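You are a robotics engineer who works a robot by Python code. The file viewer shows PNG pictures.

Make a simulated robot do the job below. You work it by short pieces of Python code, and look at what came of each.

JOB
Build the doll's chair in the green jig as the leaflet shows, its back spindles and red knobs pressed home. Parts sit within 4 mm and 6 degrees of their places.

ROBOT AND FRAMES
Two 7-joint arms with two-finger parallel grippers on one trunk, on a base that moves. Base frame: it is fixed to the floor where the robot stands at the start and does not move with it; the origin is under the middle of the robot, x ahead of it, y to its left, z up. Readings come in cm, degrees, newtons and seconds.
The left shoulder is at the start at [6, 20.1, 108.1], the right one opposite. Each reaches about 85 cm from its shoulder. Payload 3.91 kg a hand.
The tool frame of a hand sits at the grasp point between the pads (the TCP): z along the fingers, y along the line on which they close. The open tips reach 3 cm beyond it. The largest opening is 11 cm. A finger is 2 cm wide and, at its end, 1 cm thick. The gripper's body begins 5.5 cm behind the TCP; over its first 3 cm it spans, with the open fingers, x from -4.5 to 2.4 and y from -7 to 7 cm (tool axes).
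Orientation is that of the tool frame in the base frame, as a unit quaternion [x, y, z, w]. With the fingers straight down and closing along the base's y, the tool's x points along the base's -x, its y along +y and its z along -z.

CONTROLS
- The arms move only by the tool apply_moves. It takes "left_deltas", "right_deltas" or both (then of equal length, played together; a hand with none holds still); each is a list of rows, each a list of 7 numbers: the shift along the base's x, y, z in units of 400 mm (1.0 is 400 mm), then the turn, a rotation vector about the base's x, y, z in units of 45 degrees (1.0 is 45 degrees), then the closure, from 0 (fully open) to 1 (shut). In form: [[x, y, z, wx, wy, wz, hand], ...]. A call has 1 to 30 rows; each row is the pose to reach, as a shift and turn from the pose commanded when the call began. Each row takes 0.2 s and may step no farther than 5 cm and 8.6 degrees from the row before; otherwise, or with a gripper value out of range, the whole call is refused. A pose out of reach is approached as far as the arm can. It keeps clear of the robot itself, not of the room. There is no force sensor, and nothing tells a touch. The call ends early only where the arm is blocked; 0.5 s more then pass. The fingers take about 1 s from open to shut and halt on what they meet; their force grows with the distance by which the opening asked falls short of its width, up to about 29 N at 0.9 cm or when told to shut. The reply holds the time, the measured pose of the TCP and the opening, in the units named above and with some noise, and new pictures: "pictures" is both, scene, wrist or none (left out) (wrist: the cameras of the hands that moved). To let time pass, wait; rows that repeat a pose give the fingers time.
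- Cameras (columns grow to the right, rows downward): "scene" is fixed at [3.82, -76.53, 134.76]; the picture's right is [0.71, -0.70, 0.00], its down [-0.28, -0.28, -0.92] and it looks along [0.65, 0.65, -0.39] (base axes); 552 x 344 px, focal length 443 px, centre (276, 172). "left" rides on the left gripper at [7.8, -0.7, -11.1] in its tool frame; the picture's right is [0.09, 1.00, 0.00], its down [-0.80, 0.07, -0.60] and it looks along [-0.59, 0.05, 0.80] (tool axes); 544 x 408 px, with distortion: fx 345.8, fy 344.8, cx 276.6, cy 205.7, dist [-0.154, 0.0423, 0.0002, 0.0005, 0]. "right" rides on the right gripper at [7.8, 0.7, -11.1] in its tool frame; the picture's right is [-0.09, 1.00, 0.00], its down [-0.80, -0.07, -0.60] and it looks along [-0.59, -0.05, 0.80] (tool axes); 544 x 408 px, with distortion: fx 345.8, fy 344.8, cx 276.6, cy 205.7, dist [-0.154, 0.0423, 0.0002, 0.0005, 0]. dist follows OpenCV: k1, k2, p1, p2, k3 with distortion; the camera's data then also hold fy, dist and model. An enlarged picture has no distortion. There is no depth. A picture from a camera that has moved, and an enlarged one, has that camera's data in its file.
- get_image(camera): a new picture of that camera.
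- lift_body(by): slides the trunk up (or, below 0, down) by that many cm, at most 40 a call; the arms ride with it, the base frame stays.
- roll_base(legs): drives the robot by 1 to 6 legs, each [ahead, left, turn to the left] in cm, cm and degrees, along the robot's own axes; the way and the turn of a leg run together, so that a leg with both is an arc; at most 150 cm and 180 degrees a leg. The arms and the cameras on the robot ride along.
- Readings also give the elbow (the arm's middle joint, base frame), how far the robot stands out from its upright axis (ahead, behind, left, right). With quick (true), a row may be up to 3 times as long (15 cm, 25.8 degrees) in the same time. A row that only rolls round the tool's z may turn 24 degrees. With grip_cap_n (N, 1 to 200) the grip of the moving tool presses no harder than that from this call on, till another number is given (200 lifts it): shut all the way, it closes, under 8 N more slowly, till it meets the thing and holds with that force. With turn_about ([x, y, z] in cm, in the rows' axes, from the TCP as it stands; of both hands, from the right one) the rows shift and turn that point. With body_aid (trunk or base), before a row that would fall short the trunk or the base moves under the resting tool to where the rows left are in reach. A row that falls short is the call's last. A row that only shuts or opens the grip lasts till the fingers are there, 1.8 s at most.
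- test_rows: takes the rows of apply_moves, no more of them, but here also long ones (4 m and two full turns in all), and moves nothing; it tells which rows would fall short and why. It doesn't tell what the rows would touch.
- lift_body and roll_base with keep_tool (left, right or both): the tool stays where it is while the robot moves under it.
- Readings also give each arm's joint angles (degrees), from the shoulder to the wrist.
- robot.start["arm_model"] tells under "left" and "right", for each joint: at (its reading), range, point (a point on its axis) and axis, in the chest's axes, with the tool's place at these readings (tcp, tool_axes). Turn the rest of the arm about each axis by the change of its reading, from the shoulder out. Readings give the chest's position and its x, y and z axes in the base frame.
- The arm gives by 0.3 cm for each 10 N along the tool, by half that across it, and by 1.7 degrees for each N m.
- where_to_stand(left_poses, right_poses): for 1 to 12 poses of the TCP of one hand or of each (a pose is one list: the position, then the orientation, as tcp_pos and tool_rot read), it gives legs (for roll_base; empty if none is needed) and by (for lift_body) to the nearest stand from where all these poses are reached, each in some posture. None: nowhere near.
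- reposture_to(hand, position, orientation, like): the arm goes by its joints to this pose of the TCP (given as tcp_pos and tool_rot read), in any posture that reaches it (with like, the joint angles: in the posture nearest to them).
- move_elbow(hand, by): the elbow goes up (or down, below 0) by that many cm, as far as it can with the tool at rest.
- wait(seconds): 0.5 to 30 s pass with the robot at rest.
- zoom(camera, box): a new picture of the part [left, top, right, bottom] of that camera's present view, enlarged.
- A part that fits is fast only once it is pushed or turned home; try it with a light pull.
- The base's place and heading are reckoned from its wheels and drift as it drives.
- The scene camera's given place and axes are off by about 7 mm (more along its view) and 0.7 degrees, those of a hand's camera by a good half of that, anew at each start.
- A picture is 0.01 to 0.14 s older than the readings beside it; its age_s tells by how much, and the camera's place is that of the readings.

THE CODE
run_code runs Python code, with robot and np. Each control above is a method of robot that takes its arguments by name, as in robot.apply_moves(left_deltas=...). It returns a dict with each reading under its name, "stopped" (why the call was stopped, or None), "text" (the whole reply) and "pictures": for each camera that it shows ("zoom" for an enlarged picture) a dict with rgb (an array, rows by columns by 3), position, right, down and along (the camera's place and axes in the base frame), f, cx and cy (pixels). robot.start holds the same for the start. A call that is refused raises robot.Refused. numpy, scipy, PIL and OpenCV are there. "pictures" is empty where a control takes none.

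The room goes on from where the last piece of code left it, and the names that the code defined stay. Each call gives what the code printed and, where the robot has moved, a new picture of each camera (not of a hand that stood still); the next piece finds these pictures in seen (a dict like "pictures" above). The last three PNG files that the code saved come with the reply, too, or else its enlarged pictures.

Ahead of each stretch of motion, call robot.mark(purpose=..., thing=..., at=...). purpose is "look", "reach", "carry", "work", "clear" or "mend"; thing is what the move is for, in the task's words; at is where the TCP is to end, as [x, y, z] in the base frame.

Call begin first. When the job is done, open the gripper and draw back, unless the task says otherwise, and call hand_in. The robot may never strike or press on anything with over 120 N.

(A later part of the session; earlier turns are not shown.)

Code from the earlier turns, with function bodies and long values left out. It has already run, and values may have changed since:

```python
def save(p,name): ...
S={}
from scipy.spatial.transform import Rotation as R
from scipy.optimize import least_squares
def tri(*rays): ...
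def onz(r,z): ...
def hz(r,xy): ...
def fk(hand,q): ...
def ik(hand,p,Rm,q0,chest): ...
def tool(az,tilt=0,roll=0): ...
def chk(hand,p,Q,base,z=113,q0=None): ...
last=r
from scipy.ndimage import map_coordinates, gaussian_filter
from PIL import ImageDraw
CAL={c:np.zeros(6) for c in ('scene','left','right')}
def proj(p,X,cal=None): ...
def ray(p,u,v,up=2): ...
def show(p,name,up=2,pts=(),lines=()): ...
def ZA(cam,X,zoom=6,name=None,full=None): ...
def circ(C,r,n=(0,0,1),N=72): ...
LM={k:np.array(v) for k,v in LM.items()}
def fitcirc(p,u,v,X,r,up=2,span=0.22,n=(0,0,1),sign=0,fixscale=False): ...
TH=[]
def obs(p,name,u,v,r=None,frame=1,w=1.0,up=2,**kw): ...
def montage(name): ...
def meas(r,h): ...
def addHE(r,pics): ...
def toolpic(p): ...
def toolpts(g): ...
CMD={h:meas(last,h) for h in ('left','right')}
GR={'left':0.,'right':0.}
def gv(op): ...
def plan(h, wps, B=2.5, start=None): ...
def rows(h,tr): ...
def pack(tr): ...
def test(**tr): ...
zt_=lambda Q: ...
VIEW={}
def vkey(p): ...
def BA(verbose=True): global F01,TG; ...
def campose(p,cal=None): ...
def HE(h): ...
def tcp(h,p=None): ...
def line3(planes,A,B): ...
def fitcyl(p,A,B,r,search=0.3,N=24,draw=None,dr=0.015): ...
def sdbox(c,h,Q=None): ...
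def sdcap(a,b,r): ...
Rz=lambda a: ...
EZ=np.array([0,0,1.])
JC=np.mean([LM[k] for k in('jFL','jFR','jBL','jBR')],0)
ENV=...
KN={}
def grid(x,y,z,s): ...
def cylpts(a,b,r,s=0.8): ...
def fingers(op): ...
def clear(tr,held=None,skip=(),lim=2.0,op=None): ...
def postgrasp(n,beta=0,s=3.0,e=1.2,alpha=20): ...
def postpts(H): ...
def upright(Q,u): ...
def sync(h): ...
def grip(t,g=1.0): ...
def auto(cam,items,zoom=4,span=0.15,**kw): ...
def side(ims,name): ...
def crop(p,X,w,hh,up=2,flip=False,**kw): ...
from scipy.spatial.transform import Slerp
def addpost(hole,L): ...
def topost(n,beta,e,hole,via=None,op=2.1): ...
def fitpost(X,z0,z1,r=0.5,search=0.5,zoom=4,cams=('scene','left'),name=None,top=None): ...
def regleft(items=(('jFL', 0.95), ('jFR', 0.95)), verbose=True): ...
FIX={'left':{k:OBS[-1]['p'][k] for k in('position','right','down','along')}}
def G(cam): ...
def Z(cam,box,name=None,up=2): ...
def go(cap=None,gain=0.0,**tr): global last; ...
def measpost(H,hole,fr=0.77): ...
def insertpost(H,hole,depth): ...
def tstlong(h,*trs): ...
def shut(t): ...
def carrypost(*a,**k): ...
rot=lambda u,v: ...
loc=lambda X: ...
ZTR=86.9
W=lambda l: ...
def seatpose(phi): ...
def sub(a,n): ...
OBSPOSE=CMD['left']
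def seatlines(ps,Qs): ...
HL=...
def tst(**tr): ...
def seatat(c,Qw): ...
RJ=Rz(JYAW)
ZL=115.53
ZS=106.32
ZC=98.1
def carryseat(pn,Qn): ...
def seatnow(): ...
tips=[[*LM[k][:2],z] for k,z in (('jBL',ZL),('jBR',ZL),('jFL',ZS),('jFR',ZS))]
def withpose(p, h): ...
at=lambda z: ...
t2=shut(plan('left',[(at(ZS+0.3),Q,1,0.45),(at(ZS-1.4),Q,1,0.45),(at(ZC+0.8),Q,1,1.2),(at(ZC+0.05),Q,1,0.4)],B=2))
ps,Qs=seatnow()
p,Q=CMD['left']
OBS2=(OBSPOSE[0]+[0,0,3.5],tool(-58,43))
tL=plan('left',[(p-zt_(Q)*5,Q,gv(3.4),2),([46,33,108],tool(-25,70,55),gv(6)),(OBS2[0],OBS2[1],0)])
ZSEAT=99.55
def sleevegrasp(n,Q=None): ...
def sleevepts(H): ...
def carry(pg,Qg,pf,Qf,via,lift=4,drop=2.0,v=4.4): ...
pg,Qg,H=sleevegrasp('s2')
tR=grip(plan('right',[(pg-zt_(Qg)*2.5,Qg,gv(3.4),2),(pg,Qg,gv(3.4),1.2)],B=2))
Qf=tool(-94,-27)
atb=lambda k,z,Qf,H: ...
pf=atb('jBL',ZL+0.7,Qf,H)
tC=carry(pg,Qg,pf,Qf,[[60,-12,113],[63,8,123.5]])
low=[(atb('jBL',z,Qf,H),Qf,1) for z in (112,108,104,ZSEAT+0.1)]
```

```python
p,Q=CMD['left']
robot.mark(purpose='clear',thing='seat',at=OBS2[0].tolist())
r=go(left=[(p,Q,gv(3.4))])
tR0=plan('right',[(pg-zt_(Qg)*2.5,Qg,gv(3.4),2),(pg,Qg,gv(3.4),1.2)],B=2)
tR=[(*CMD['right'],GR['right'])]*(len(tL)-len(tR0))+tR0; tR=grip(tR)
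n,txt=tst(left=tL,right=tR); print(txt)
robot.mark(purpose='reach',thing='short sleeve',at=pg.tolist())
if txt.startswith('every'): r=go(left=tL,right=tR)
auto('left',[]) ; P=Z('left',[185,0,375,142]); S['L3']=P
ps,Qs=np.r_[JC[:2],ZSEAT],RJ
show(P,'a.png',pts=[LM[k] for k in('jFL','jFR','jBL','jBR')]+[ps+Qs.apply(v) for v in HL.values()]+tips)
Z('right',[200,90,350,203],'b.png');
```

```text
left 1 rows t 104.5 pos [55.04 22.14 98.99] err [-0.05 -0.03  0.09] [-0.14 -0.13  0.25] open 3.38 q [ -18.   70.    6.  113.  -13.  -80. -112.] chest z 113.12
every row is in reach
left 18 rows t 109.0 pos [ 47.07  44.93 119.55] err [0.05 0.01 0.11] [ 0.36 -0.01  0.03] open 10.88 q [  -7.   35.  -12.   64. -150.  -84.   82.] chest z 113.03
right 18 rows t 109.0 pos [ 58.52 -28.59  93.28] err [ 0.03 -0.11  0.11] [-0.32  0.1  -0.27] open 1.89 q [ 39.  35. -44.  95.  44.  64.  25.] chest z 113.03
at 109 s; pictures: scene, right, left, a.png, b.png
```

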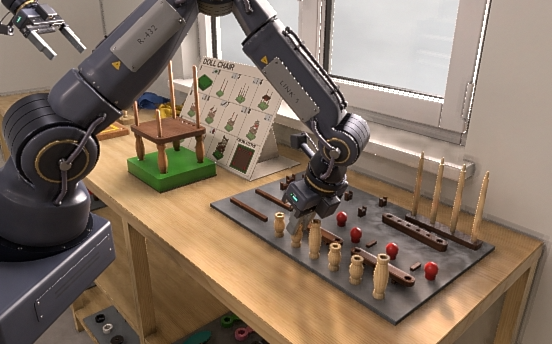

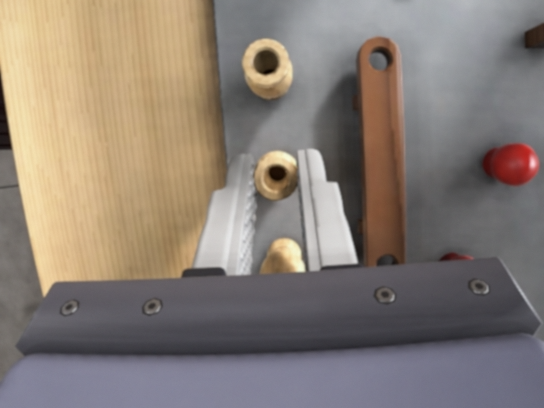

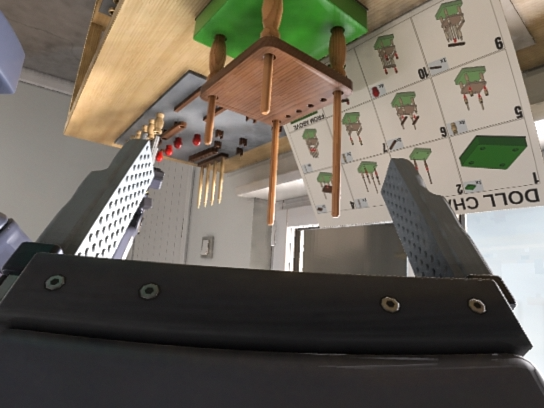

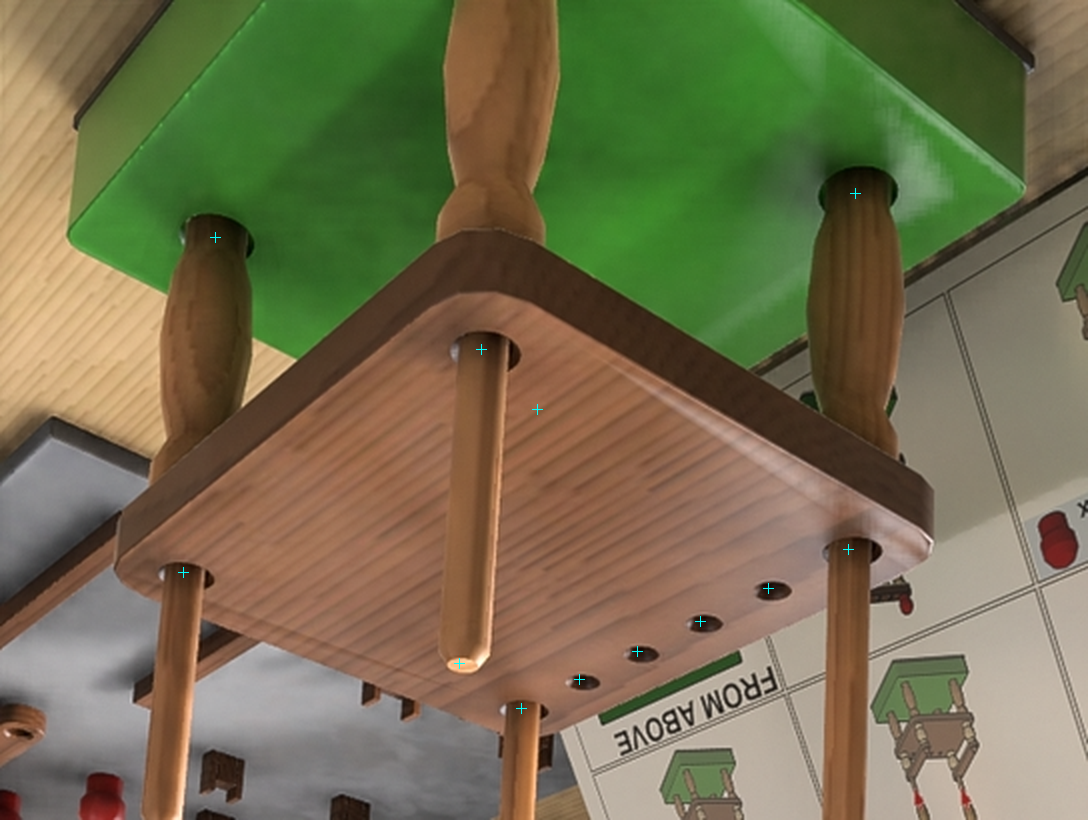

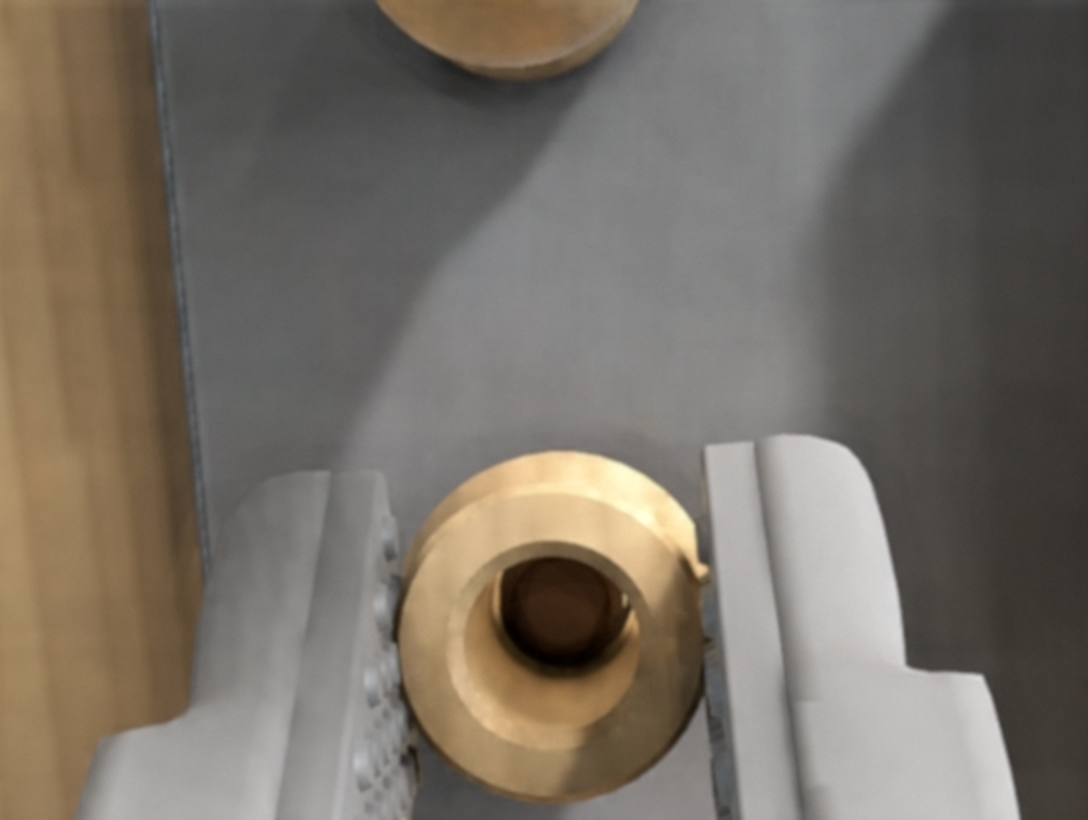

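```python
def register(p,pairs,sr=0.12,st=0.08):
    def f(x):
        e=np.concatenate([(proj(p,X,CAL[p['cam']]+x)[0]-uv)*np.linalg.norm(X-p['position'])/p['f']/0.02 for X,uv in pairs])
        return np.r_[e,x/np.r_[[np.radians(sr)]*3,st,st,st]]
    s=least_squares(f,np.zeros(6),x_scale=[.001]*3+[.05]*3); VIEW[vkey(p)]=s.x; print('view',np.degrees(s.x[:3]),s.x[3:],'res',s.fun[:-6]*0.02)
P=S['L3']; h2=lambda u,v:(np.array([u,v])+.5)/2-.5
REG=[onz(ray(S['L2j'],70,327),86.45),onz(ray(S['L2j'],1018,279),86.45),onz(ray(S['L2j'],44,591),86.15)]
pairs=list(zip(REG,[h2(75,127),h2(1034,67),h2(52,418)]))
for k in('jFR','jBL'):
    u,v=proj(P,LM[k])[0]+[1.5,0.5]; c,rr,E=fitcirc(P,u,v,LM[k],0.96,1,0.12,fixscale=True); pairs.append((LM[k],c))
register(P,pairs); FIX['left']={k:P[k] for k in('position','right','down','along')}
HOLE={}
for n in('h1','h2','h3','h4'):
    X=ps+Qs.apply(HL[n]); rs=[]
    for cam in('scene','left'):
        Pz=ZA(cam,X,6); u,v=proj(Pz,X)[0]; c,rr,E=fitcirc(Pz,u,v,X,0.47,1,0.25,fixscale=True); rs.append(ray(Pz,*c,1)); TH.append(crop(Pz,X,150,150,lines=[circ(onz(rs[-1],X[2]),.47)]))
    HOLE[n],e=tri(*rs); print(n,HOLE[n],e,HOLE[n]-X)
montage('a.png')
```

```text
view [ 0.04 -0.12  0.04] [ 0.03 -0.01 -0.01] res [ 0.02 -0.04 -0.01 -0.02 -0.02  0.01  0.01  0.03 -0.    0.03]
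h1 [67.83 25.04 99.56] [0.0, 0.0] [0.04 0.02 0.01]
h2 [67.69 22.64 99.56] [0.0, 0.0] [0.04 0.02 0.01]
h3 [67.54 20.25 99.56] [0.0, 0.0] [0.03 0.02 0.01]
h4 [67.4  17.85 99.56] [0.0, 0.0] [0.03 0.02 0.01]
at 109 s; pictures: a.png
```

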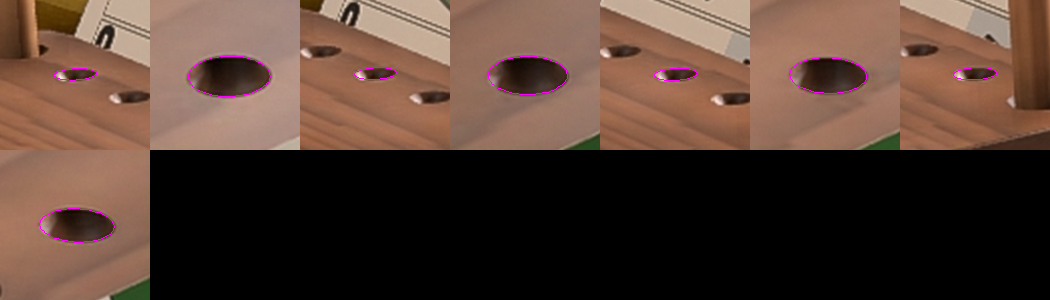

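```python
ZSEAT=99.56
def fitrev(p,A,u,prof,search=0.35,tilt=0.06,draw=None):
    # silhouette of a turned part; prof: [(s, r)]; returns the plane of its axis
    A=np.array(A,float); im=np.stack([gaussian_filter(p['rgb'][...,k].astype(float),0.7) for k in range(3)],-1)
    o,M=campose(p); n=np.cross(u,A-o); n/=np.linalg.norm(n); ts=np.arange(-2,2,0.005); Gm=[]
    for s,r in prof:
        P=proj(p,A+s*u+np.outer(ts,n)); V=np.stack([map_coordinates(im[...,k],[P[:,1],P[:,0]],order=1,mode='nearest') for k in range(3)],-1)
        V=np.log(V+15); m=V.mean(1,keepdims=True); V=np.c_[3*(V-m),m]
        Gm.append(np.sqrt(np.linalg.norm(np.gradient(gaussian_filter(V,(3,0)),axis=0),axis=1)))
    a,b=np.meshgrid(np.arange(-search,search,0.01),np.linspace(-tilt,tilt,41),indexing='ij'); best=(-1,)
    for dr in (-.03,-.015,0,.015,.03):
        s1=sum(np.interp(a+b*s-r-dr,ts,g) for (s,r),g in zip(prof,Gm)); s2=sum(np.interp(a+b*s+r+dr,ts,g) for (s,r),g in zip(prof,Gm))
        sc_=s1*s2; k=np.unravel_index(sc_.argmax(),sc_.shape)
        if sc_[k]>best[0]: best=(sc_[k],a[k],b[k],dr)
    _,a,b,dr=best; A2=A+a*n; u2=u+b*n
    if draw is not None: draw+=[A2+s*u2+sg*(r+dr)*n for s,r in prof for sg in(1,-1)]
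    m=np.cross(A2-o,u2); m/=np.linalg.norm(m); return m,m@o,dr
def dots(im,p,pts,up=2):
    d=ImageDraw.Draw(im)
    for u,v in (proj(p,np.array(pts))+.5)*up-.5: d.ellipse([u-1.2,v-1.2,u+1.2,v+1.2],fill=(255,0,255))
    return im
def cropd(p,X,w,hh,pts,marks=(),up=2):
    im=dots(show(p,None,up,pts=marks),p,pts,up) if len(pts) else show(p,None,up,pts=marks); u,v=(proj(p,X)[0]+.5)*up; im=im.crop((int(u-w/2),int(v-hh/2),int(u+w/2),int(v+hh/2)))
    return im.rotate(180) if p['cam']=='left' else im
def sleeveprof(L):
    c=[(s,1.0) for s in np.linspace(.15,.65,6)]
    return c+[(L/2+d,1.1-(0.1*d*d if L<5 else 0.02*d*d)) for d in np.linspace(-1,1,8)*(0.5 if L<5 else 1.2)]
def measrev(H,prof,k,ztip,cams=('scene','left'),tilt=0.06,bore=True):
    p,Q=CMD['right']; F=p+Q.apply(H['bot']); u=Q.apply(H['u']); ims=[]; pl=[]; pp=[]; T=np.r_[LM[k][:2],ztip]
    for cam in cams:
        P=ZA(cam,F+[0,0,0.5],6 if cam=='scene' else 5); d=[]; pl.append(fitrev(P,F,u,prof,draw=d,tilt=tilt)); pp.append(fitrev(P,T,EZ,[(-s,.505) for s in np.linspace(.45,.85 if ztip-TOPZ[k]<2 else 3,10)],draw=d,tilt=0.004))
        ims.append(cropd(P,F+[0,0,0.5],340,680,d,[F]))
    A,B=line3(pl,F,F+2*u); T2,_=line3(pp,T,T-EZ); u2=(B-A)/np.linalg.norm(B-A)
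    if bore: ims.append(show(Z('right',[232,135,322,203]),None,1).crop((72,0,472,410)))
    side(ims,'a.png'); print('pred',F,'meas',A,'lean',u2*57.3,'tip',T2,'tip-nominal',T2-T,'part to tip',T2-A,[q[2] for q in pl])
    return dict(H,bot=Q.inv().apply(A-p),u=Q.inv().apply(u2)),T2
TOPZ={k:ZSEAT for k in('jBL','jBR','jFL','jFR')}; TIPZ={'jBL':ZL,'jBR':ZL,'jFL':ZS,'jFR':ZS}
Qf=tool(-114,-27); pf=atb('jBL',ZL+0.7,Qf,H); tC=carry(pg,Qg,pf,Qf,[[59,-12,114],[62,9,124]],lift=6); ENV.pop('s2'); clear(tC[2:],sleevepts(H),lim=4,op=2)
low=[(atb('jBL',z,Qf,H),Qf,1) for z in (112,108,104,ZSEAT+0.1)]; clear(low,lim=4,op=3); n,txt=tst(right=tC+low); print(n,txt)
if txt.startswith('every'):
    robot.mark(purpose='carry',thing='short sleeve',at=pf.tolist()); r=go(right=tC)
    H2,T=measrev(H,sleeveprof(H['L']),'jBL',ZL)
```

```text
clear: {('fing', 's3'): (3.24, 0), ('held', 's1'): (2.42, 0), ('held', 's3'): (2.97, 0), ('held', 'PjBR'): (3.05, 12), ('held', 'PjBL'): (0.92, 18), ('fing', 'PjBL'): (3.89, 18)}
clear: {('fing', 'PjBL'): (0.99, 0), ('body', 'PjBL'): (0.91, 3), ('body', 'PjBR'): (1.69, 3), ('fing', 'seat'): (3.25, 3)}
25 every row is in reach
right 21 rows t 114.1 pos [ 67.5   26.7  122.49] err [ 0.01 -0.01 -0.01] [-0.42  0.14 -0.14] open 1.89 q [-25.  38. -23.  57.   6.  66. 150.] chest z 113.03
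pred [ 67.9   27.63 116.23] meas [ 67.98  27.66 116.23] lean [-0.01 -2.92 57.23] tip [ 67.9   27.58 115.53] tip-nominal [-0.   -0.04  0.  ] part to tip [-0.08 -0.07 -0.7 ] [0.03, -0.015]
at 114 s; pictures: scene, right, a.png
```

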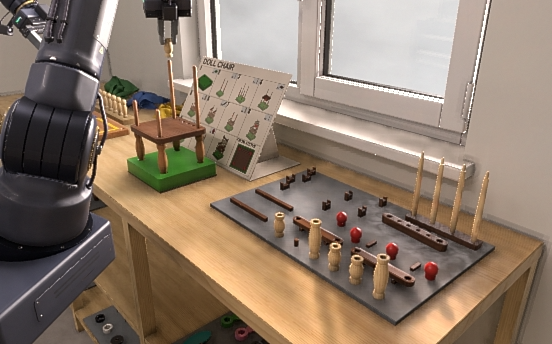

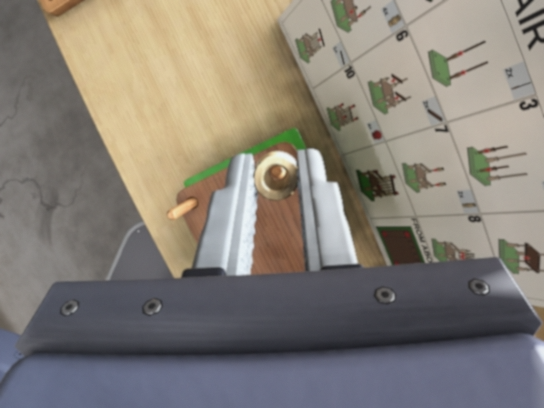

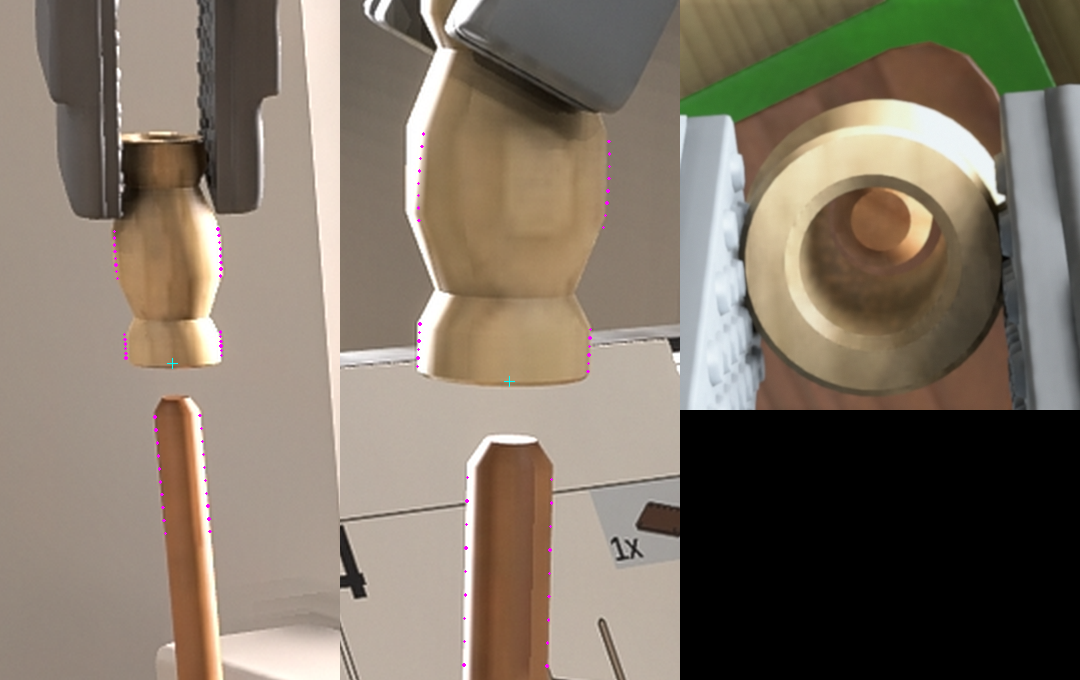

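```python
def sleeveprof(L):
    c=[(s,1.0) for s in np.linspace(.12,.5,6)]
    return c+[(L/2+d,1.18 if L<5 else 1.18-0.015*d*d) for d in np.linspace(-1,1,8)*(0.4 if L<5 else 0.8)]
H2,T=measrev(H,sleeveprof(H['L']),'jBL',ZL)
def thread(H,k,T,zend,thing,fixlean=True,v=1.6):
    p,Q=CMD['right']; Qf=upright(Q,H['u']) if fixlean else Q; J=LM[k]
    def at(z):
        w=np.clip((z-90)/(T[2]-90),0,1); return np.r_[w*T[:2]+(1-w)*J[:2],z]-Qf.apply(H['bot'])
    robot.mark(purpose='carry',thing=thing,at=at(zend).tolist())
    return go(right=shut(plan('right',[(at(T[2]+0.25),Qf,1,0.4),(at(T[2]-1.0),Qf,1,0.5),(at(zend+0.8),Qf,1,v),(at(zend),Qf,1,0.5)],B=1.8)))
lean=np.degrees(np.arccos(CMD['right'][1].apply(H2['u'])[2])); print(lean)
if lean<1.6:
    r=thread(H2,'jBL',T,ZSEAT+0.15,'short sleeve')
    X=np.r_[LM['jBL'][:2],106]; side([crop(ZA(c,X,2.6),X,500,680,flip=c=='left') for c in('scene','left')],'b.png')
```

```text
pred [ 67.9   27.63 116.23] meas [ 68.    27.63 116.23] lean [ 0.25 -0.25 57.3 ] tip [ 67.9   27.58 115.53] tip-nominal [-0.   -0.04  0.  ] part to tip [-0.1  -0.04 -0.7 ] [-0.015, -0.015]
0.35299591569094274
right 16 rows t 117.6 pos [ 67.47  26.76 105.98] err [ 0.1   0.04 -0.01] [-0.2   0.39 -0.12] open 1.89 q [-19.  44. -20.  77.  10.  40. 143.] chest z 113.03
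at 118 s; pictures: scene, right, a.png, b.png
```

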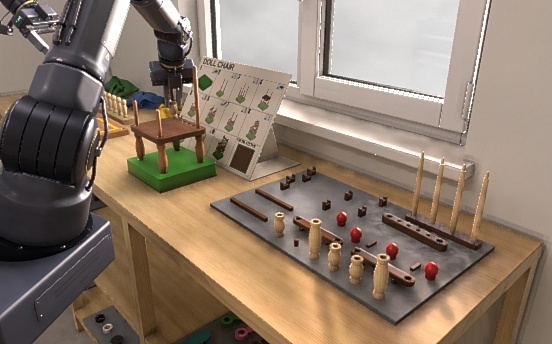

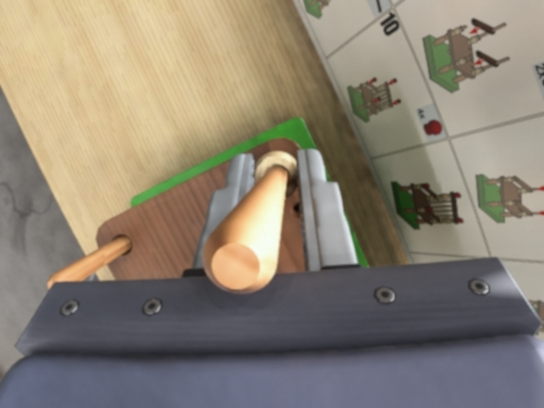

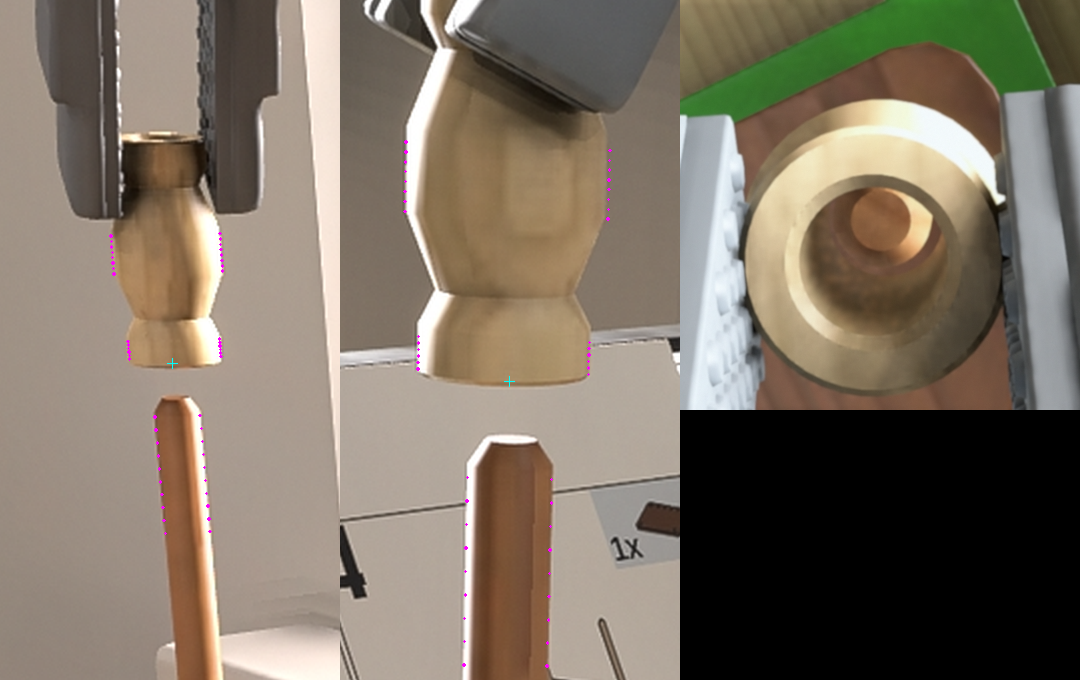

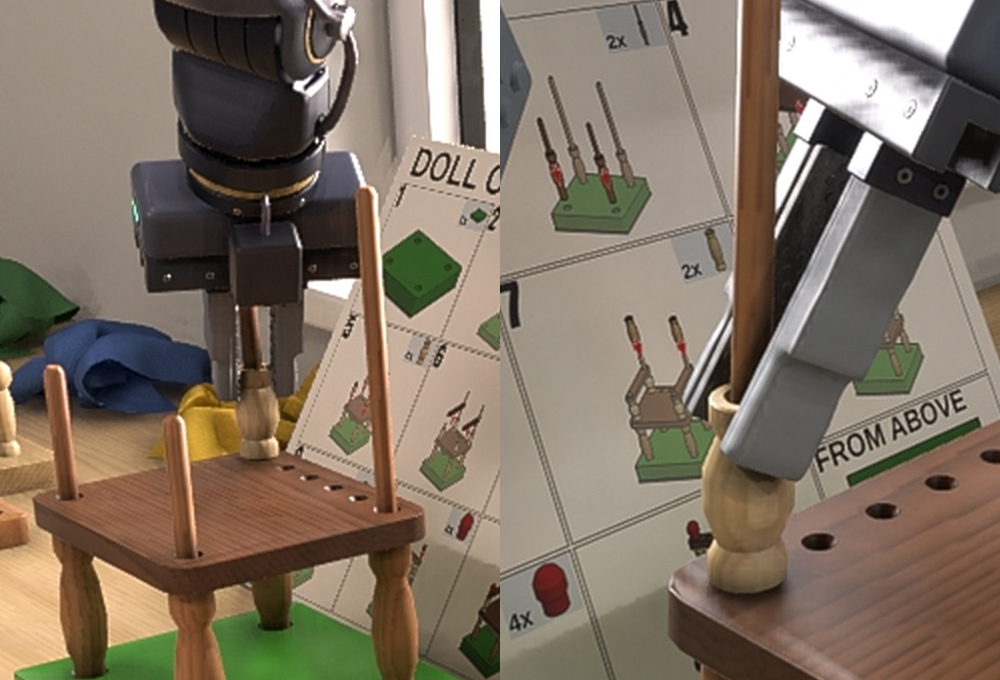

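```python
def addsleeve(k,z0,L): ENV['S%s%d'%(k,z0)]=sdcap([*LM[k][:2],z0],[*LM[k][:2],z0+L],1.18); TOPZ[k]=z0+L
def release(op,thing,to):
    p,Q=CMD['right']; robot.mark(purpose='clear',thing=thing,at=list(map(float,to))); return go(right=[(p,Q,gv(op))])
def fetch(pg,Qg,op,zup,via,op0=None,back=0.8,app=3.0,appdir=None):
    p,Q=CMD['right']; zz=zt_(Q); hb=np.r_[zz[:2],0]/max(np.linalg.norm(zz[:2]),1e-6); sl=Slerp([0,1],R.concatenate([Q,Qg])); n=len(via); d=-zt_(Qg) if appdir is None else np.array(appdir,float)
    op0=op0 or op; GR['right']=gv(op0)
    up=np.r_[(p-hb*back)[:2],zup]
    return plan('right',[(p-hb*back+[0,0,2.5],Q,gv(op0),2.0),(up,Q,gv(op0))]+[(a,sl((i+1)/(n+1)),gv(op)) for i,a in enumerate(via)]+[(pg+d*(app+3),Qg,gv(op)),(pg+d*app,Qg,gv(op),2.5),(pg,Qg,gv(op),1.3)]),up
addsleeve('jBL',ZSEAT,4.7)
pg,Qg,H=sleevegrasp('s1'); t,up=fetch(pg,Qg,3.4,121.5,[[62,9,121],[59,-14,108]]); clear(t,lim=2.5,skip=('s1',)); n,txt=tst(right=grip(t)); print(n,txt)
if txt.startswith('every'):
    release(3.4,'short sleeve',up); robot.mark(purpose='reach',thing='short sleeve',at=pg.tolist()); r=go(right=grip(t))
```

```text
clear: {('body', 'PjBL'): (1.03, 0), ('body', 'PjBR'): (1.91, 0), ('fing', 'PjBL'): (1.07, 0), ('fing', 'SjBL99'): (0.42, 0), ('body', 's3'): (2.07, 23)}
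25 every row is in reach
right 1 rows t 118.3 pos [ 67.3   26.68 106.02] err [-0.07 -0.05  0.04] [ 0.03  0.03 -0.17] open 3.37 q [-19.  44. -20.  77.  11.  39. 143.] chest z 113.03
right 25 rows t 124.7 pos [ 58.82 -23.58  93.18] err [-0.01 -0.07  0.01] [-0.26 -0.23 -0.24] open 1.89 q [ 35.  31. -39. 101.  43.  57.  30.] chest z 113.03
at 125 s; pictures: scene, right
```

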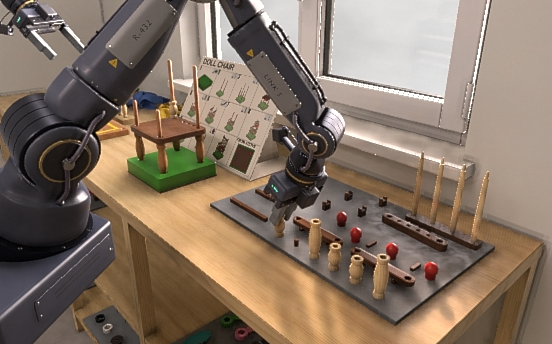

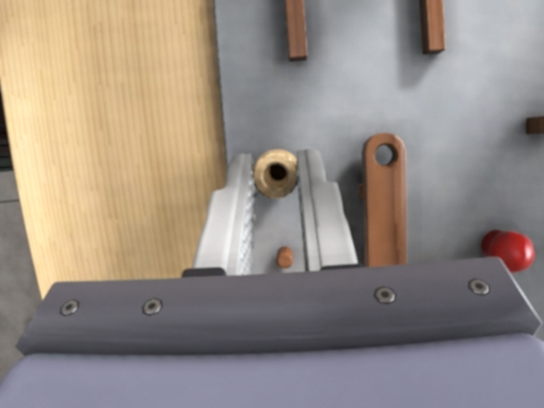

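```python
def sleeveto(n,k,Qf,via,thing,lift=5):
    global H2,T,pf
    ENV.pop(n,None); pf=atb(k,TIPZ[k]+0.7,Qf,H); tC=carry(pg,Qg,pf,Qf,via,lift=lift); clear(tC[2:],sleevepts(H),lim=3,op=2)
    low=[(atb(k,z,Qf,H),Qf,1) for z in np.linspace(TIPZ[k],TOPZ[k]+0.1,4)]; clear(low,lim=3,op=3.4); n_,txt=tst(right=tC+low); print(n_,txt)
    if txt.startswith('every') and last['right_opening']>1.5:
        robot.mark(purpose='carry',thing=thing,at=pf.tolist()); r=go(right=tC)
        H2,T=measrev(H,sleeveprof(H['L']),k,TIPZ[k])
sleeveto('s1','jBR',tool(-94,-27),[[61,-10,113],[65,5,124]],'short sleeve')
```

```text
clear: {('held', 'PjBR'): (0.92, 15)}
clear: {('fing', 'PjBR'): (1.19, 1), ('body', 'PjBR'): (0.91, 3)}
22 every row is in reach
right 18 rows t 129.3 pos [ 67.11  14.25 122.62] err [0.   0.01 0.13] [-0.26 -0.28 -0.25] open 1.89 q [-19.  26. -30.  69.  17.  73. 114.] chest z 113.07
pred [ 67.18  15.24 116.23] meas [ 67.34  15.23 116.23] lean [-0.31  1.06 57.29] tip [ 67.2   15.22 115.53] tip-nominal [ 0.02 -0.02 -0.  ] part to tip [-0.14 -0.01 -0.7 ] [-0.015, -0.03]
at 129 s; pictures: scene, right, a.png
```

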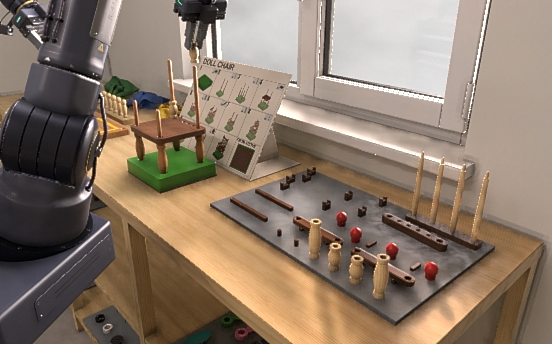

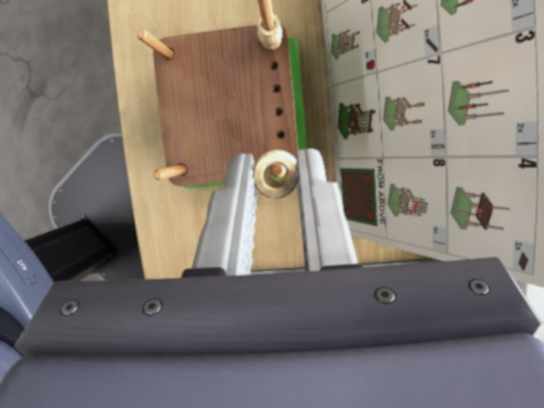

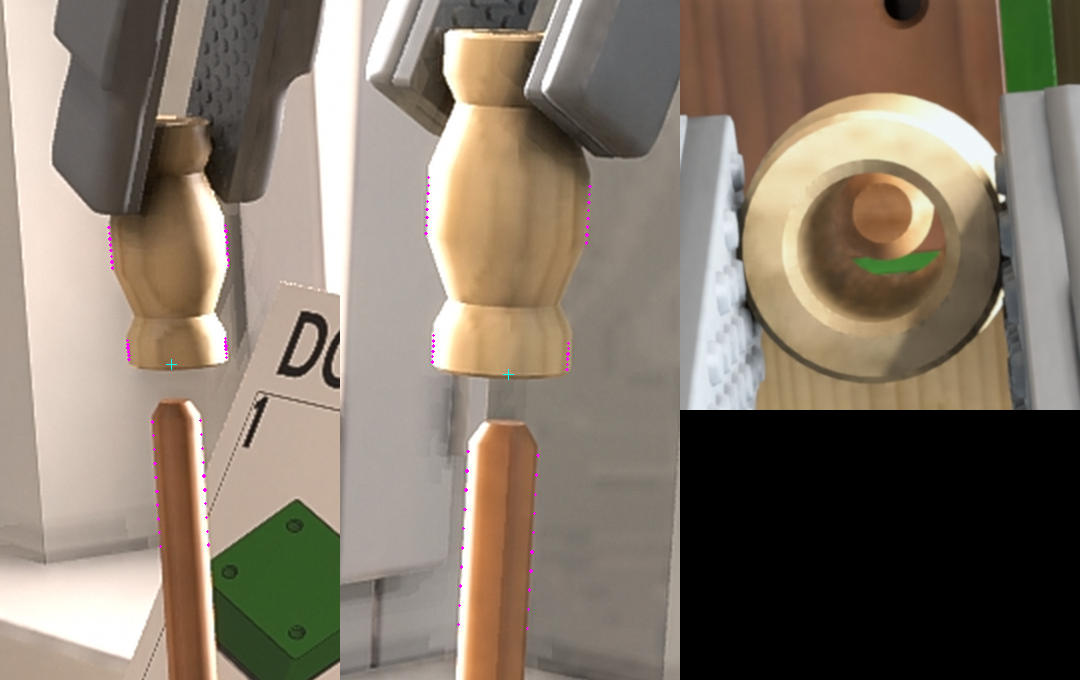

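```python
def look(k,z,zoom=3,name='b.png'):
    X=np.r_[LM[k][:2],z]; side([crop(ZA(c,X,zoom),X,500,680,flip=c=='left') for c in('scene','left')],name)
r=thread(H2,'jBR',T,ZSEAT+0.15,'short sleeve',fixlean=False); look('jBR',104); addsleeve('jBR',ZSEAT,4.7)
pg,Qg,H=sleevegrasp('s4'); p,Q=CMD['right']; GR['right']=gv(3.4)
t=plan('right',[(p-zt_(Q)*3,Q,gv(3.4),2),([64,0,111],Qg,gv(3.4)),([59,-30,104],Qg,gv(3.4)),(pg-zt_(Qg)*6,Qg,gv(3.4)),(pg-zt_(Qg)*3,Qg,gv(3.4),2.5),(pg,Qg,gv(3.4),1.3)]); clear(t,lim=3,skip=('s4',)); print(tst(right=grip(t)))
```

```text
right 16 rows t 132.9 pos [ 66.9   14.23 105.92] err [-0.05 -0.01 -0.06] [-0.26 -0.22 -0.28] open 1.89 q [-11.  33. -26.  87.  25.  49. 100.] chest z 113.07
clear: {('body', 'PjBR'): (1.07, 0), ('fing', 'PjBR'): (1.0, 1), ('fing', 'SjBR99'): (0.37, 0), ('fing', 's5'): (2.63, 20), ('body', 's6'): (2.11, 20), ('fing', 's3'): (2.82, 20)}
(22, 'every row is in reach')
at 133 s; pictures: scene, right, b.png
```

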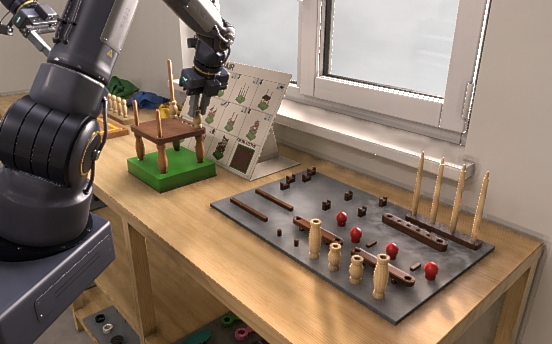

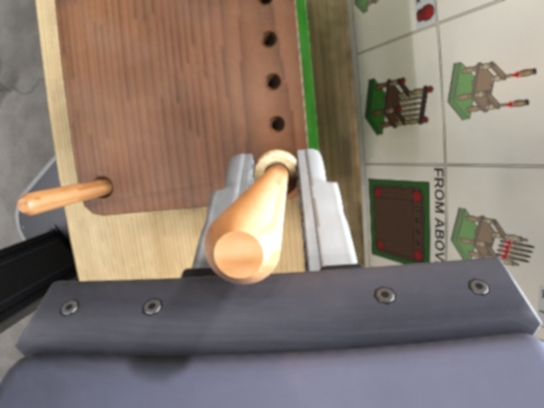

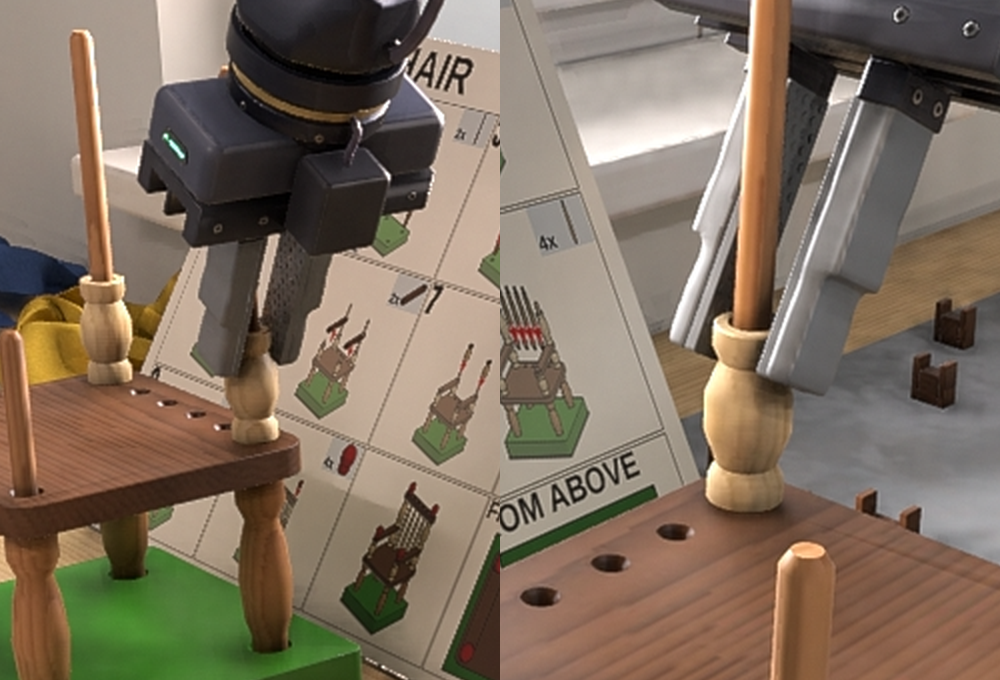

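```python
release(3.4,'short sleeve',p-zt_(Q)*3); robot.mark(purpose='reach',thing='short sleeve',at=pg.tolist()); r=go(right=grip(t))
sleeveto('s4','jFL',tool(-100,-27),[[57,-18,109],[56,10,116.5]],'short sleeve',lift=9.5)
```

```text
right 1 rows t 133.6 pos [ 66.93  14.22 105.94] err [-0.02 -0.03 -0.04] [-0.32 -0.16 -0.27] open 3.37 q [-11.  33. -26.  87.  25.  49. 100.] chest z 113.07
right 22 rows t 139.8 pos [ 57.72 -38.39  93.13] err [ 0.01  0.02 -0.04] [-0.37 -0.07 -0.25] open 1.89 q [ 56.  39. -38.  79.  41.  74.  22.] chest z 112.97
clear: {('fing', 's3'): (2.66, 0), ('held', 's3'): (2.1, 2), ('held', 's5'): (2.75, 0), ('held', 'PjFL'): (0.92, 21)}
clear: {('fing', 'PjFL'): (1.19, 2)}
28 every row is in reach
right 24 rows t 145.6 pos [ 56.75  27.26 113.33] err [-0.01 -0.02  0.04] [-0.56 -0.04  0.07] open 1.89 q [-23.  30.  -8.  88.  -1.  46. 146.] chest z 113.01
pred [ 56.94  28.26 107.02] meas [ 56.99  28.35 107.02] lean [ 0.69  0.2  57.3 ] tip [ 56.95  28.3  106.32] tip-nominal [ 0.01  0.04 -0.  ] part to tip [-0.04 -0.04 -0.7 ] [0.015, -0.015]
at 146 s; pictures: scene, right, a.png
```

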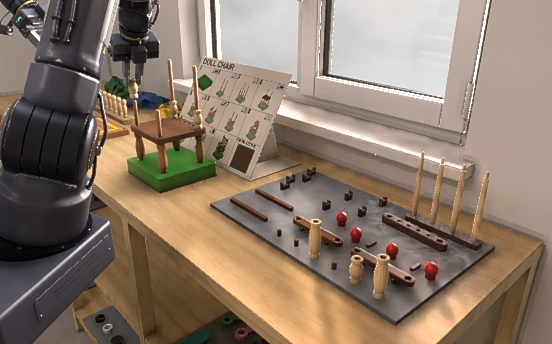

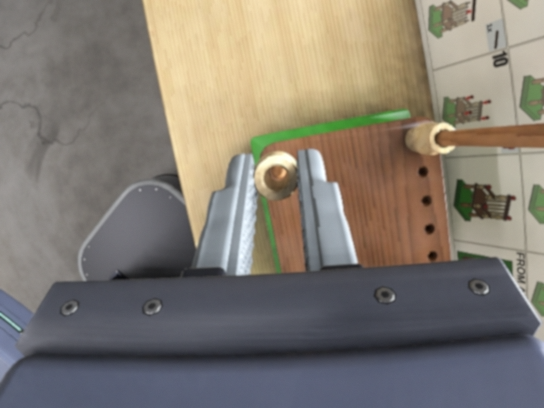

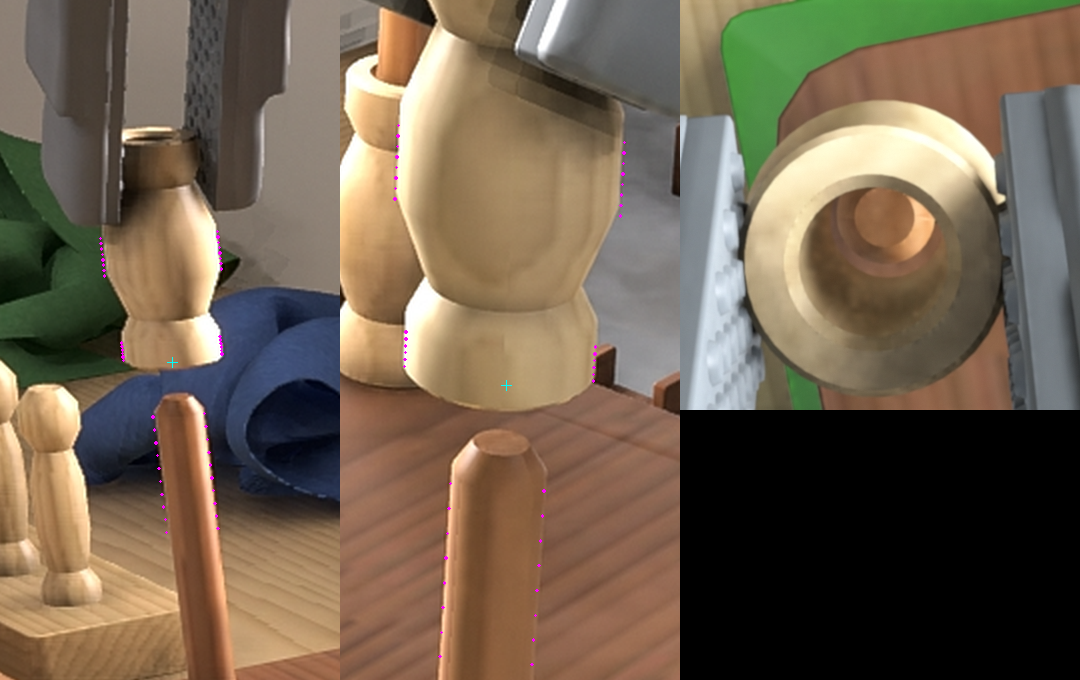

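```python
r=thread(H2,'jFL',T,ZSEAT+0.12,'short sleeve',fixlean=False); look('jFL',102,4); addsleeve('jFL',ZSEAT,4.7)
CMD['right']=(CMD['right'][0]+[0.03,0,0],R.from_rotvec(np.radians([-0.3,-0.08,-0.2]))*CMD['right'][1])
pg,Qg,H=sleevegrasp('s5'); p,Q=CMD['right']; GR['right']=gv(3.4)
t=plan('right',[(p-zt_(Q)*2+[0,0,2],Q,gv(3.4),2),([56,20,113],Q,gv(3.4)),([56.5,0,112],Qg,gv(3.4)),([57.5,-38,104],Qg,gv(3.4)),(pg-zt_(Qg)*6,Qg,gv(3.4)),(pg-zt_(Qg)*3,Qg,gv(3.4),2.5),(pg,Qg,gv(3.4),1.3)]); clear(t,lim=3,skip=('s5',)); print(tst(right=grip(t)))
```

```text
right 10 rows t 147.9 pos [ 56.71  27.25 106.02] err [-0.    0.03  0.07] [-0.47 -0.04 -0.58] open 1.89 q [-20.  35.  -8.  94.   1.  34. 143.] chest z 113.01
clear: {('fing', 'PjFL'): (1.19, 1), ('fing', 'SjFL99'): (0.52, 0), ('fing', 's6'): (1.53, 23), ('body', 's6'): (2.03, 24)}
(26, 'every row is in reach')
at 148 s; pictures: scene, right, b.png
```

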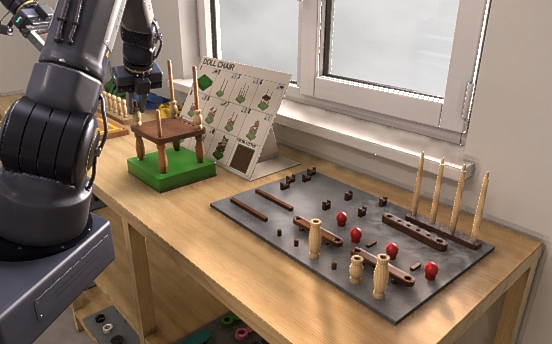

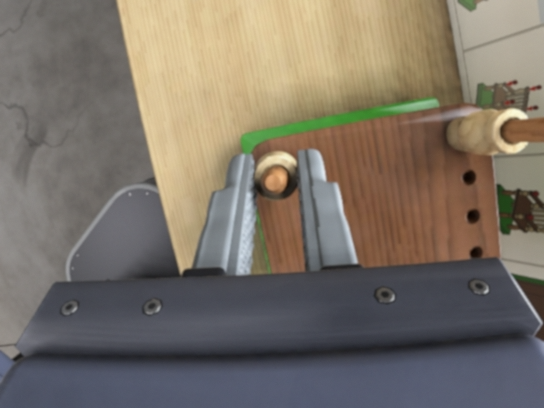

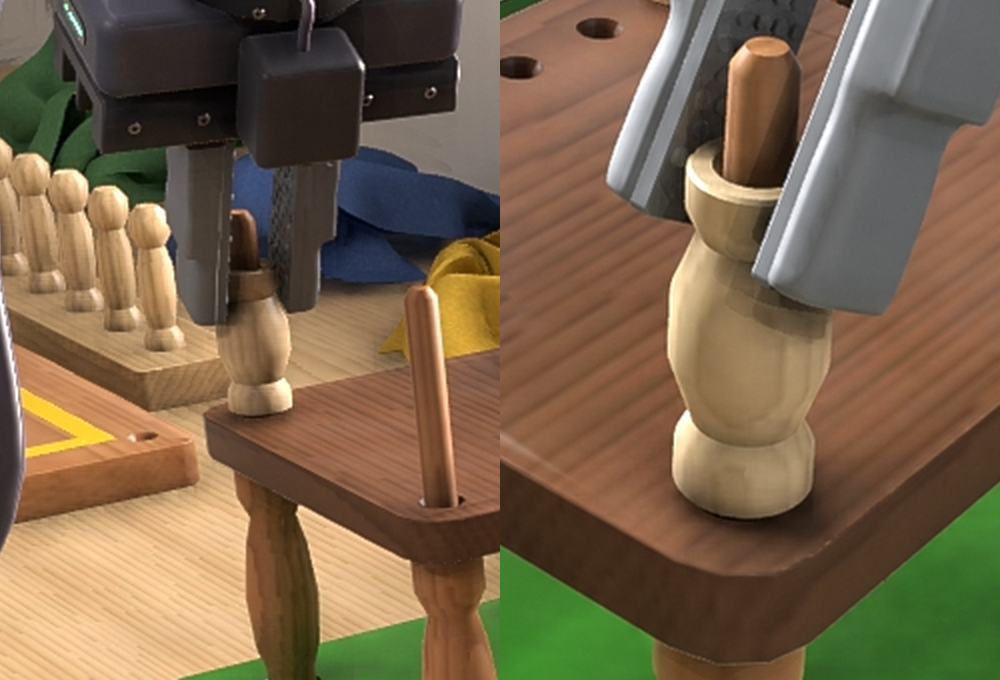

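```python
release(3.4,'short sleeve',p-zt_(Q)*2+[0,0,2]); robot.mark(purpose='reach',thing='short sleeve',at=pg.tolist()); r=go(right=grip(t))
S['R6']=withpose(Z('right',[300,0,544,280]),'right'); show(S['R6'],'c.png',pts=[KN[k]+[0,0,1.9] for k in KN])
sleeveto('s5','jFR',tool(-94,-27),[[56.5,-22,109],[56,2,115.5]],'short sleeve',lift=8)
```

```text
right 1 rows t 148.7 pos [ 56.73  27.26 106.01] err [-0.01  0.04  0.06] [-0.26  0.12 -0.28] open 3.4 q [-20.  35.  -8.  94.   1.  34. 143.] chest z 113.01
right 26 rows t 155.4 pos [ 57.34 -43.44  93.21] err [ 0.01 -0.06  0.05] [ 0.13  0.11 -0.11] open 1.88 q [ 64.  43. -37.  69.  41.  81.  22.] chest z 113.13
clear: {('held', 's6'): (2.79, 0), ('held', 'PjFR'): (0.92, 18)}
clear: {('fing', 'PjFR'): (1.19, 2)}
25 every row is in reach
right 21 rows t 160.5 pos [ 56.1   14.9  113.44] err [-0.03  0.02  0.16] [ 0.17  0.11 -0.12] open 1.88 q [ -8.  14.  -4. 103.   3.  47. 126.] chest z 113.15
pred [ 56.2   15.88 107.02] meas [ 56.29  15.93 107.02] lean [ 0.41  0.36 57.3 ] tip [ 56.2   15.88 106.32] tip-nominal [ 0. -0. -0.] part to tip [-0.09 -0.05 -0.7 ] [0.015, -0.015]
at 161 s; pictures: scene, right, c.png, a.png
```

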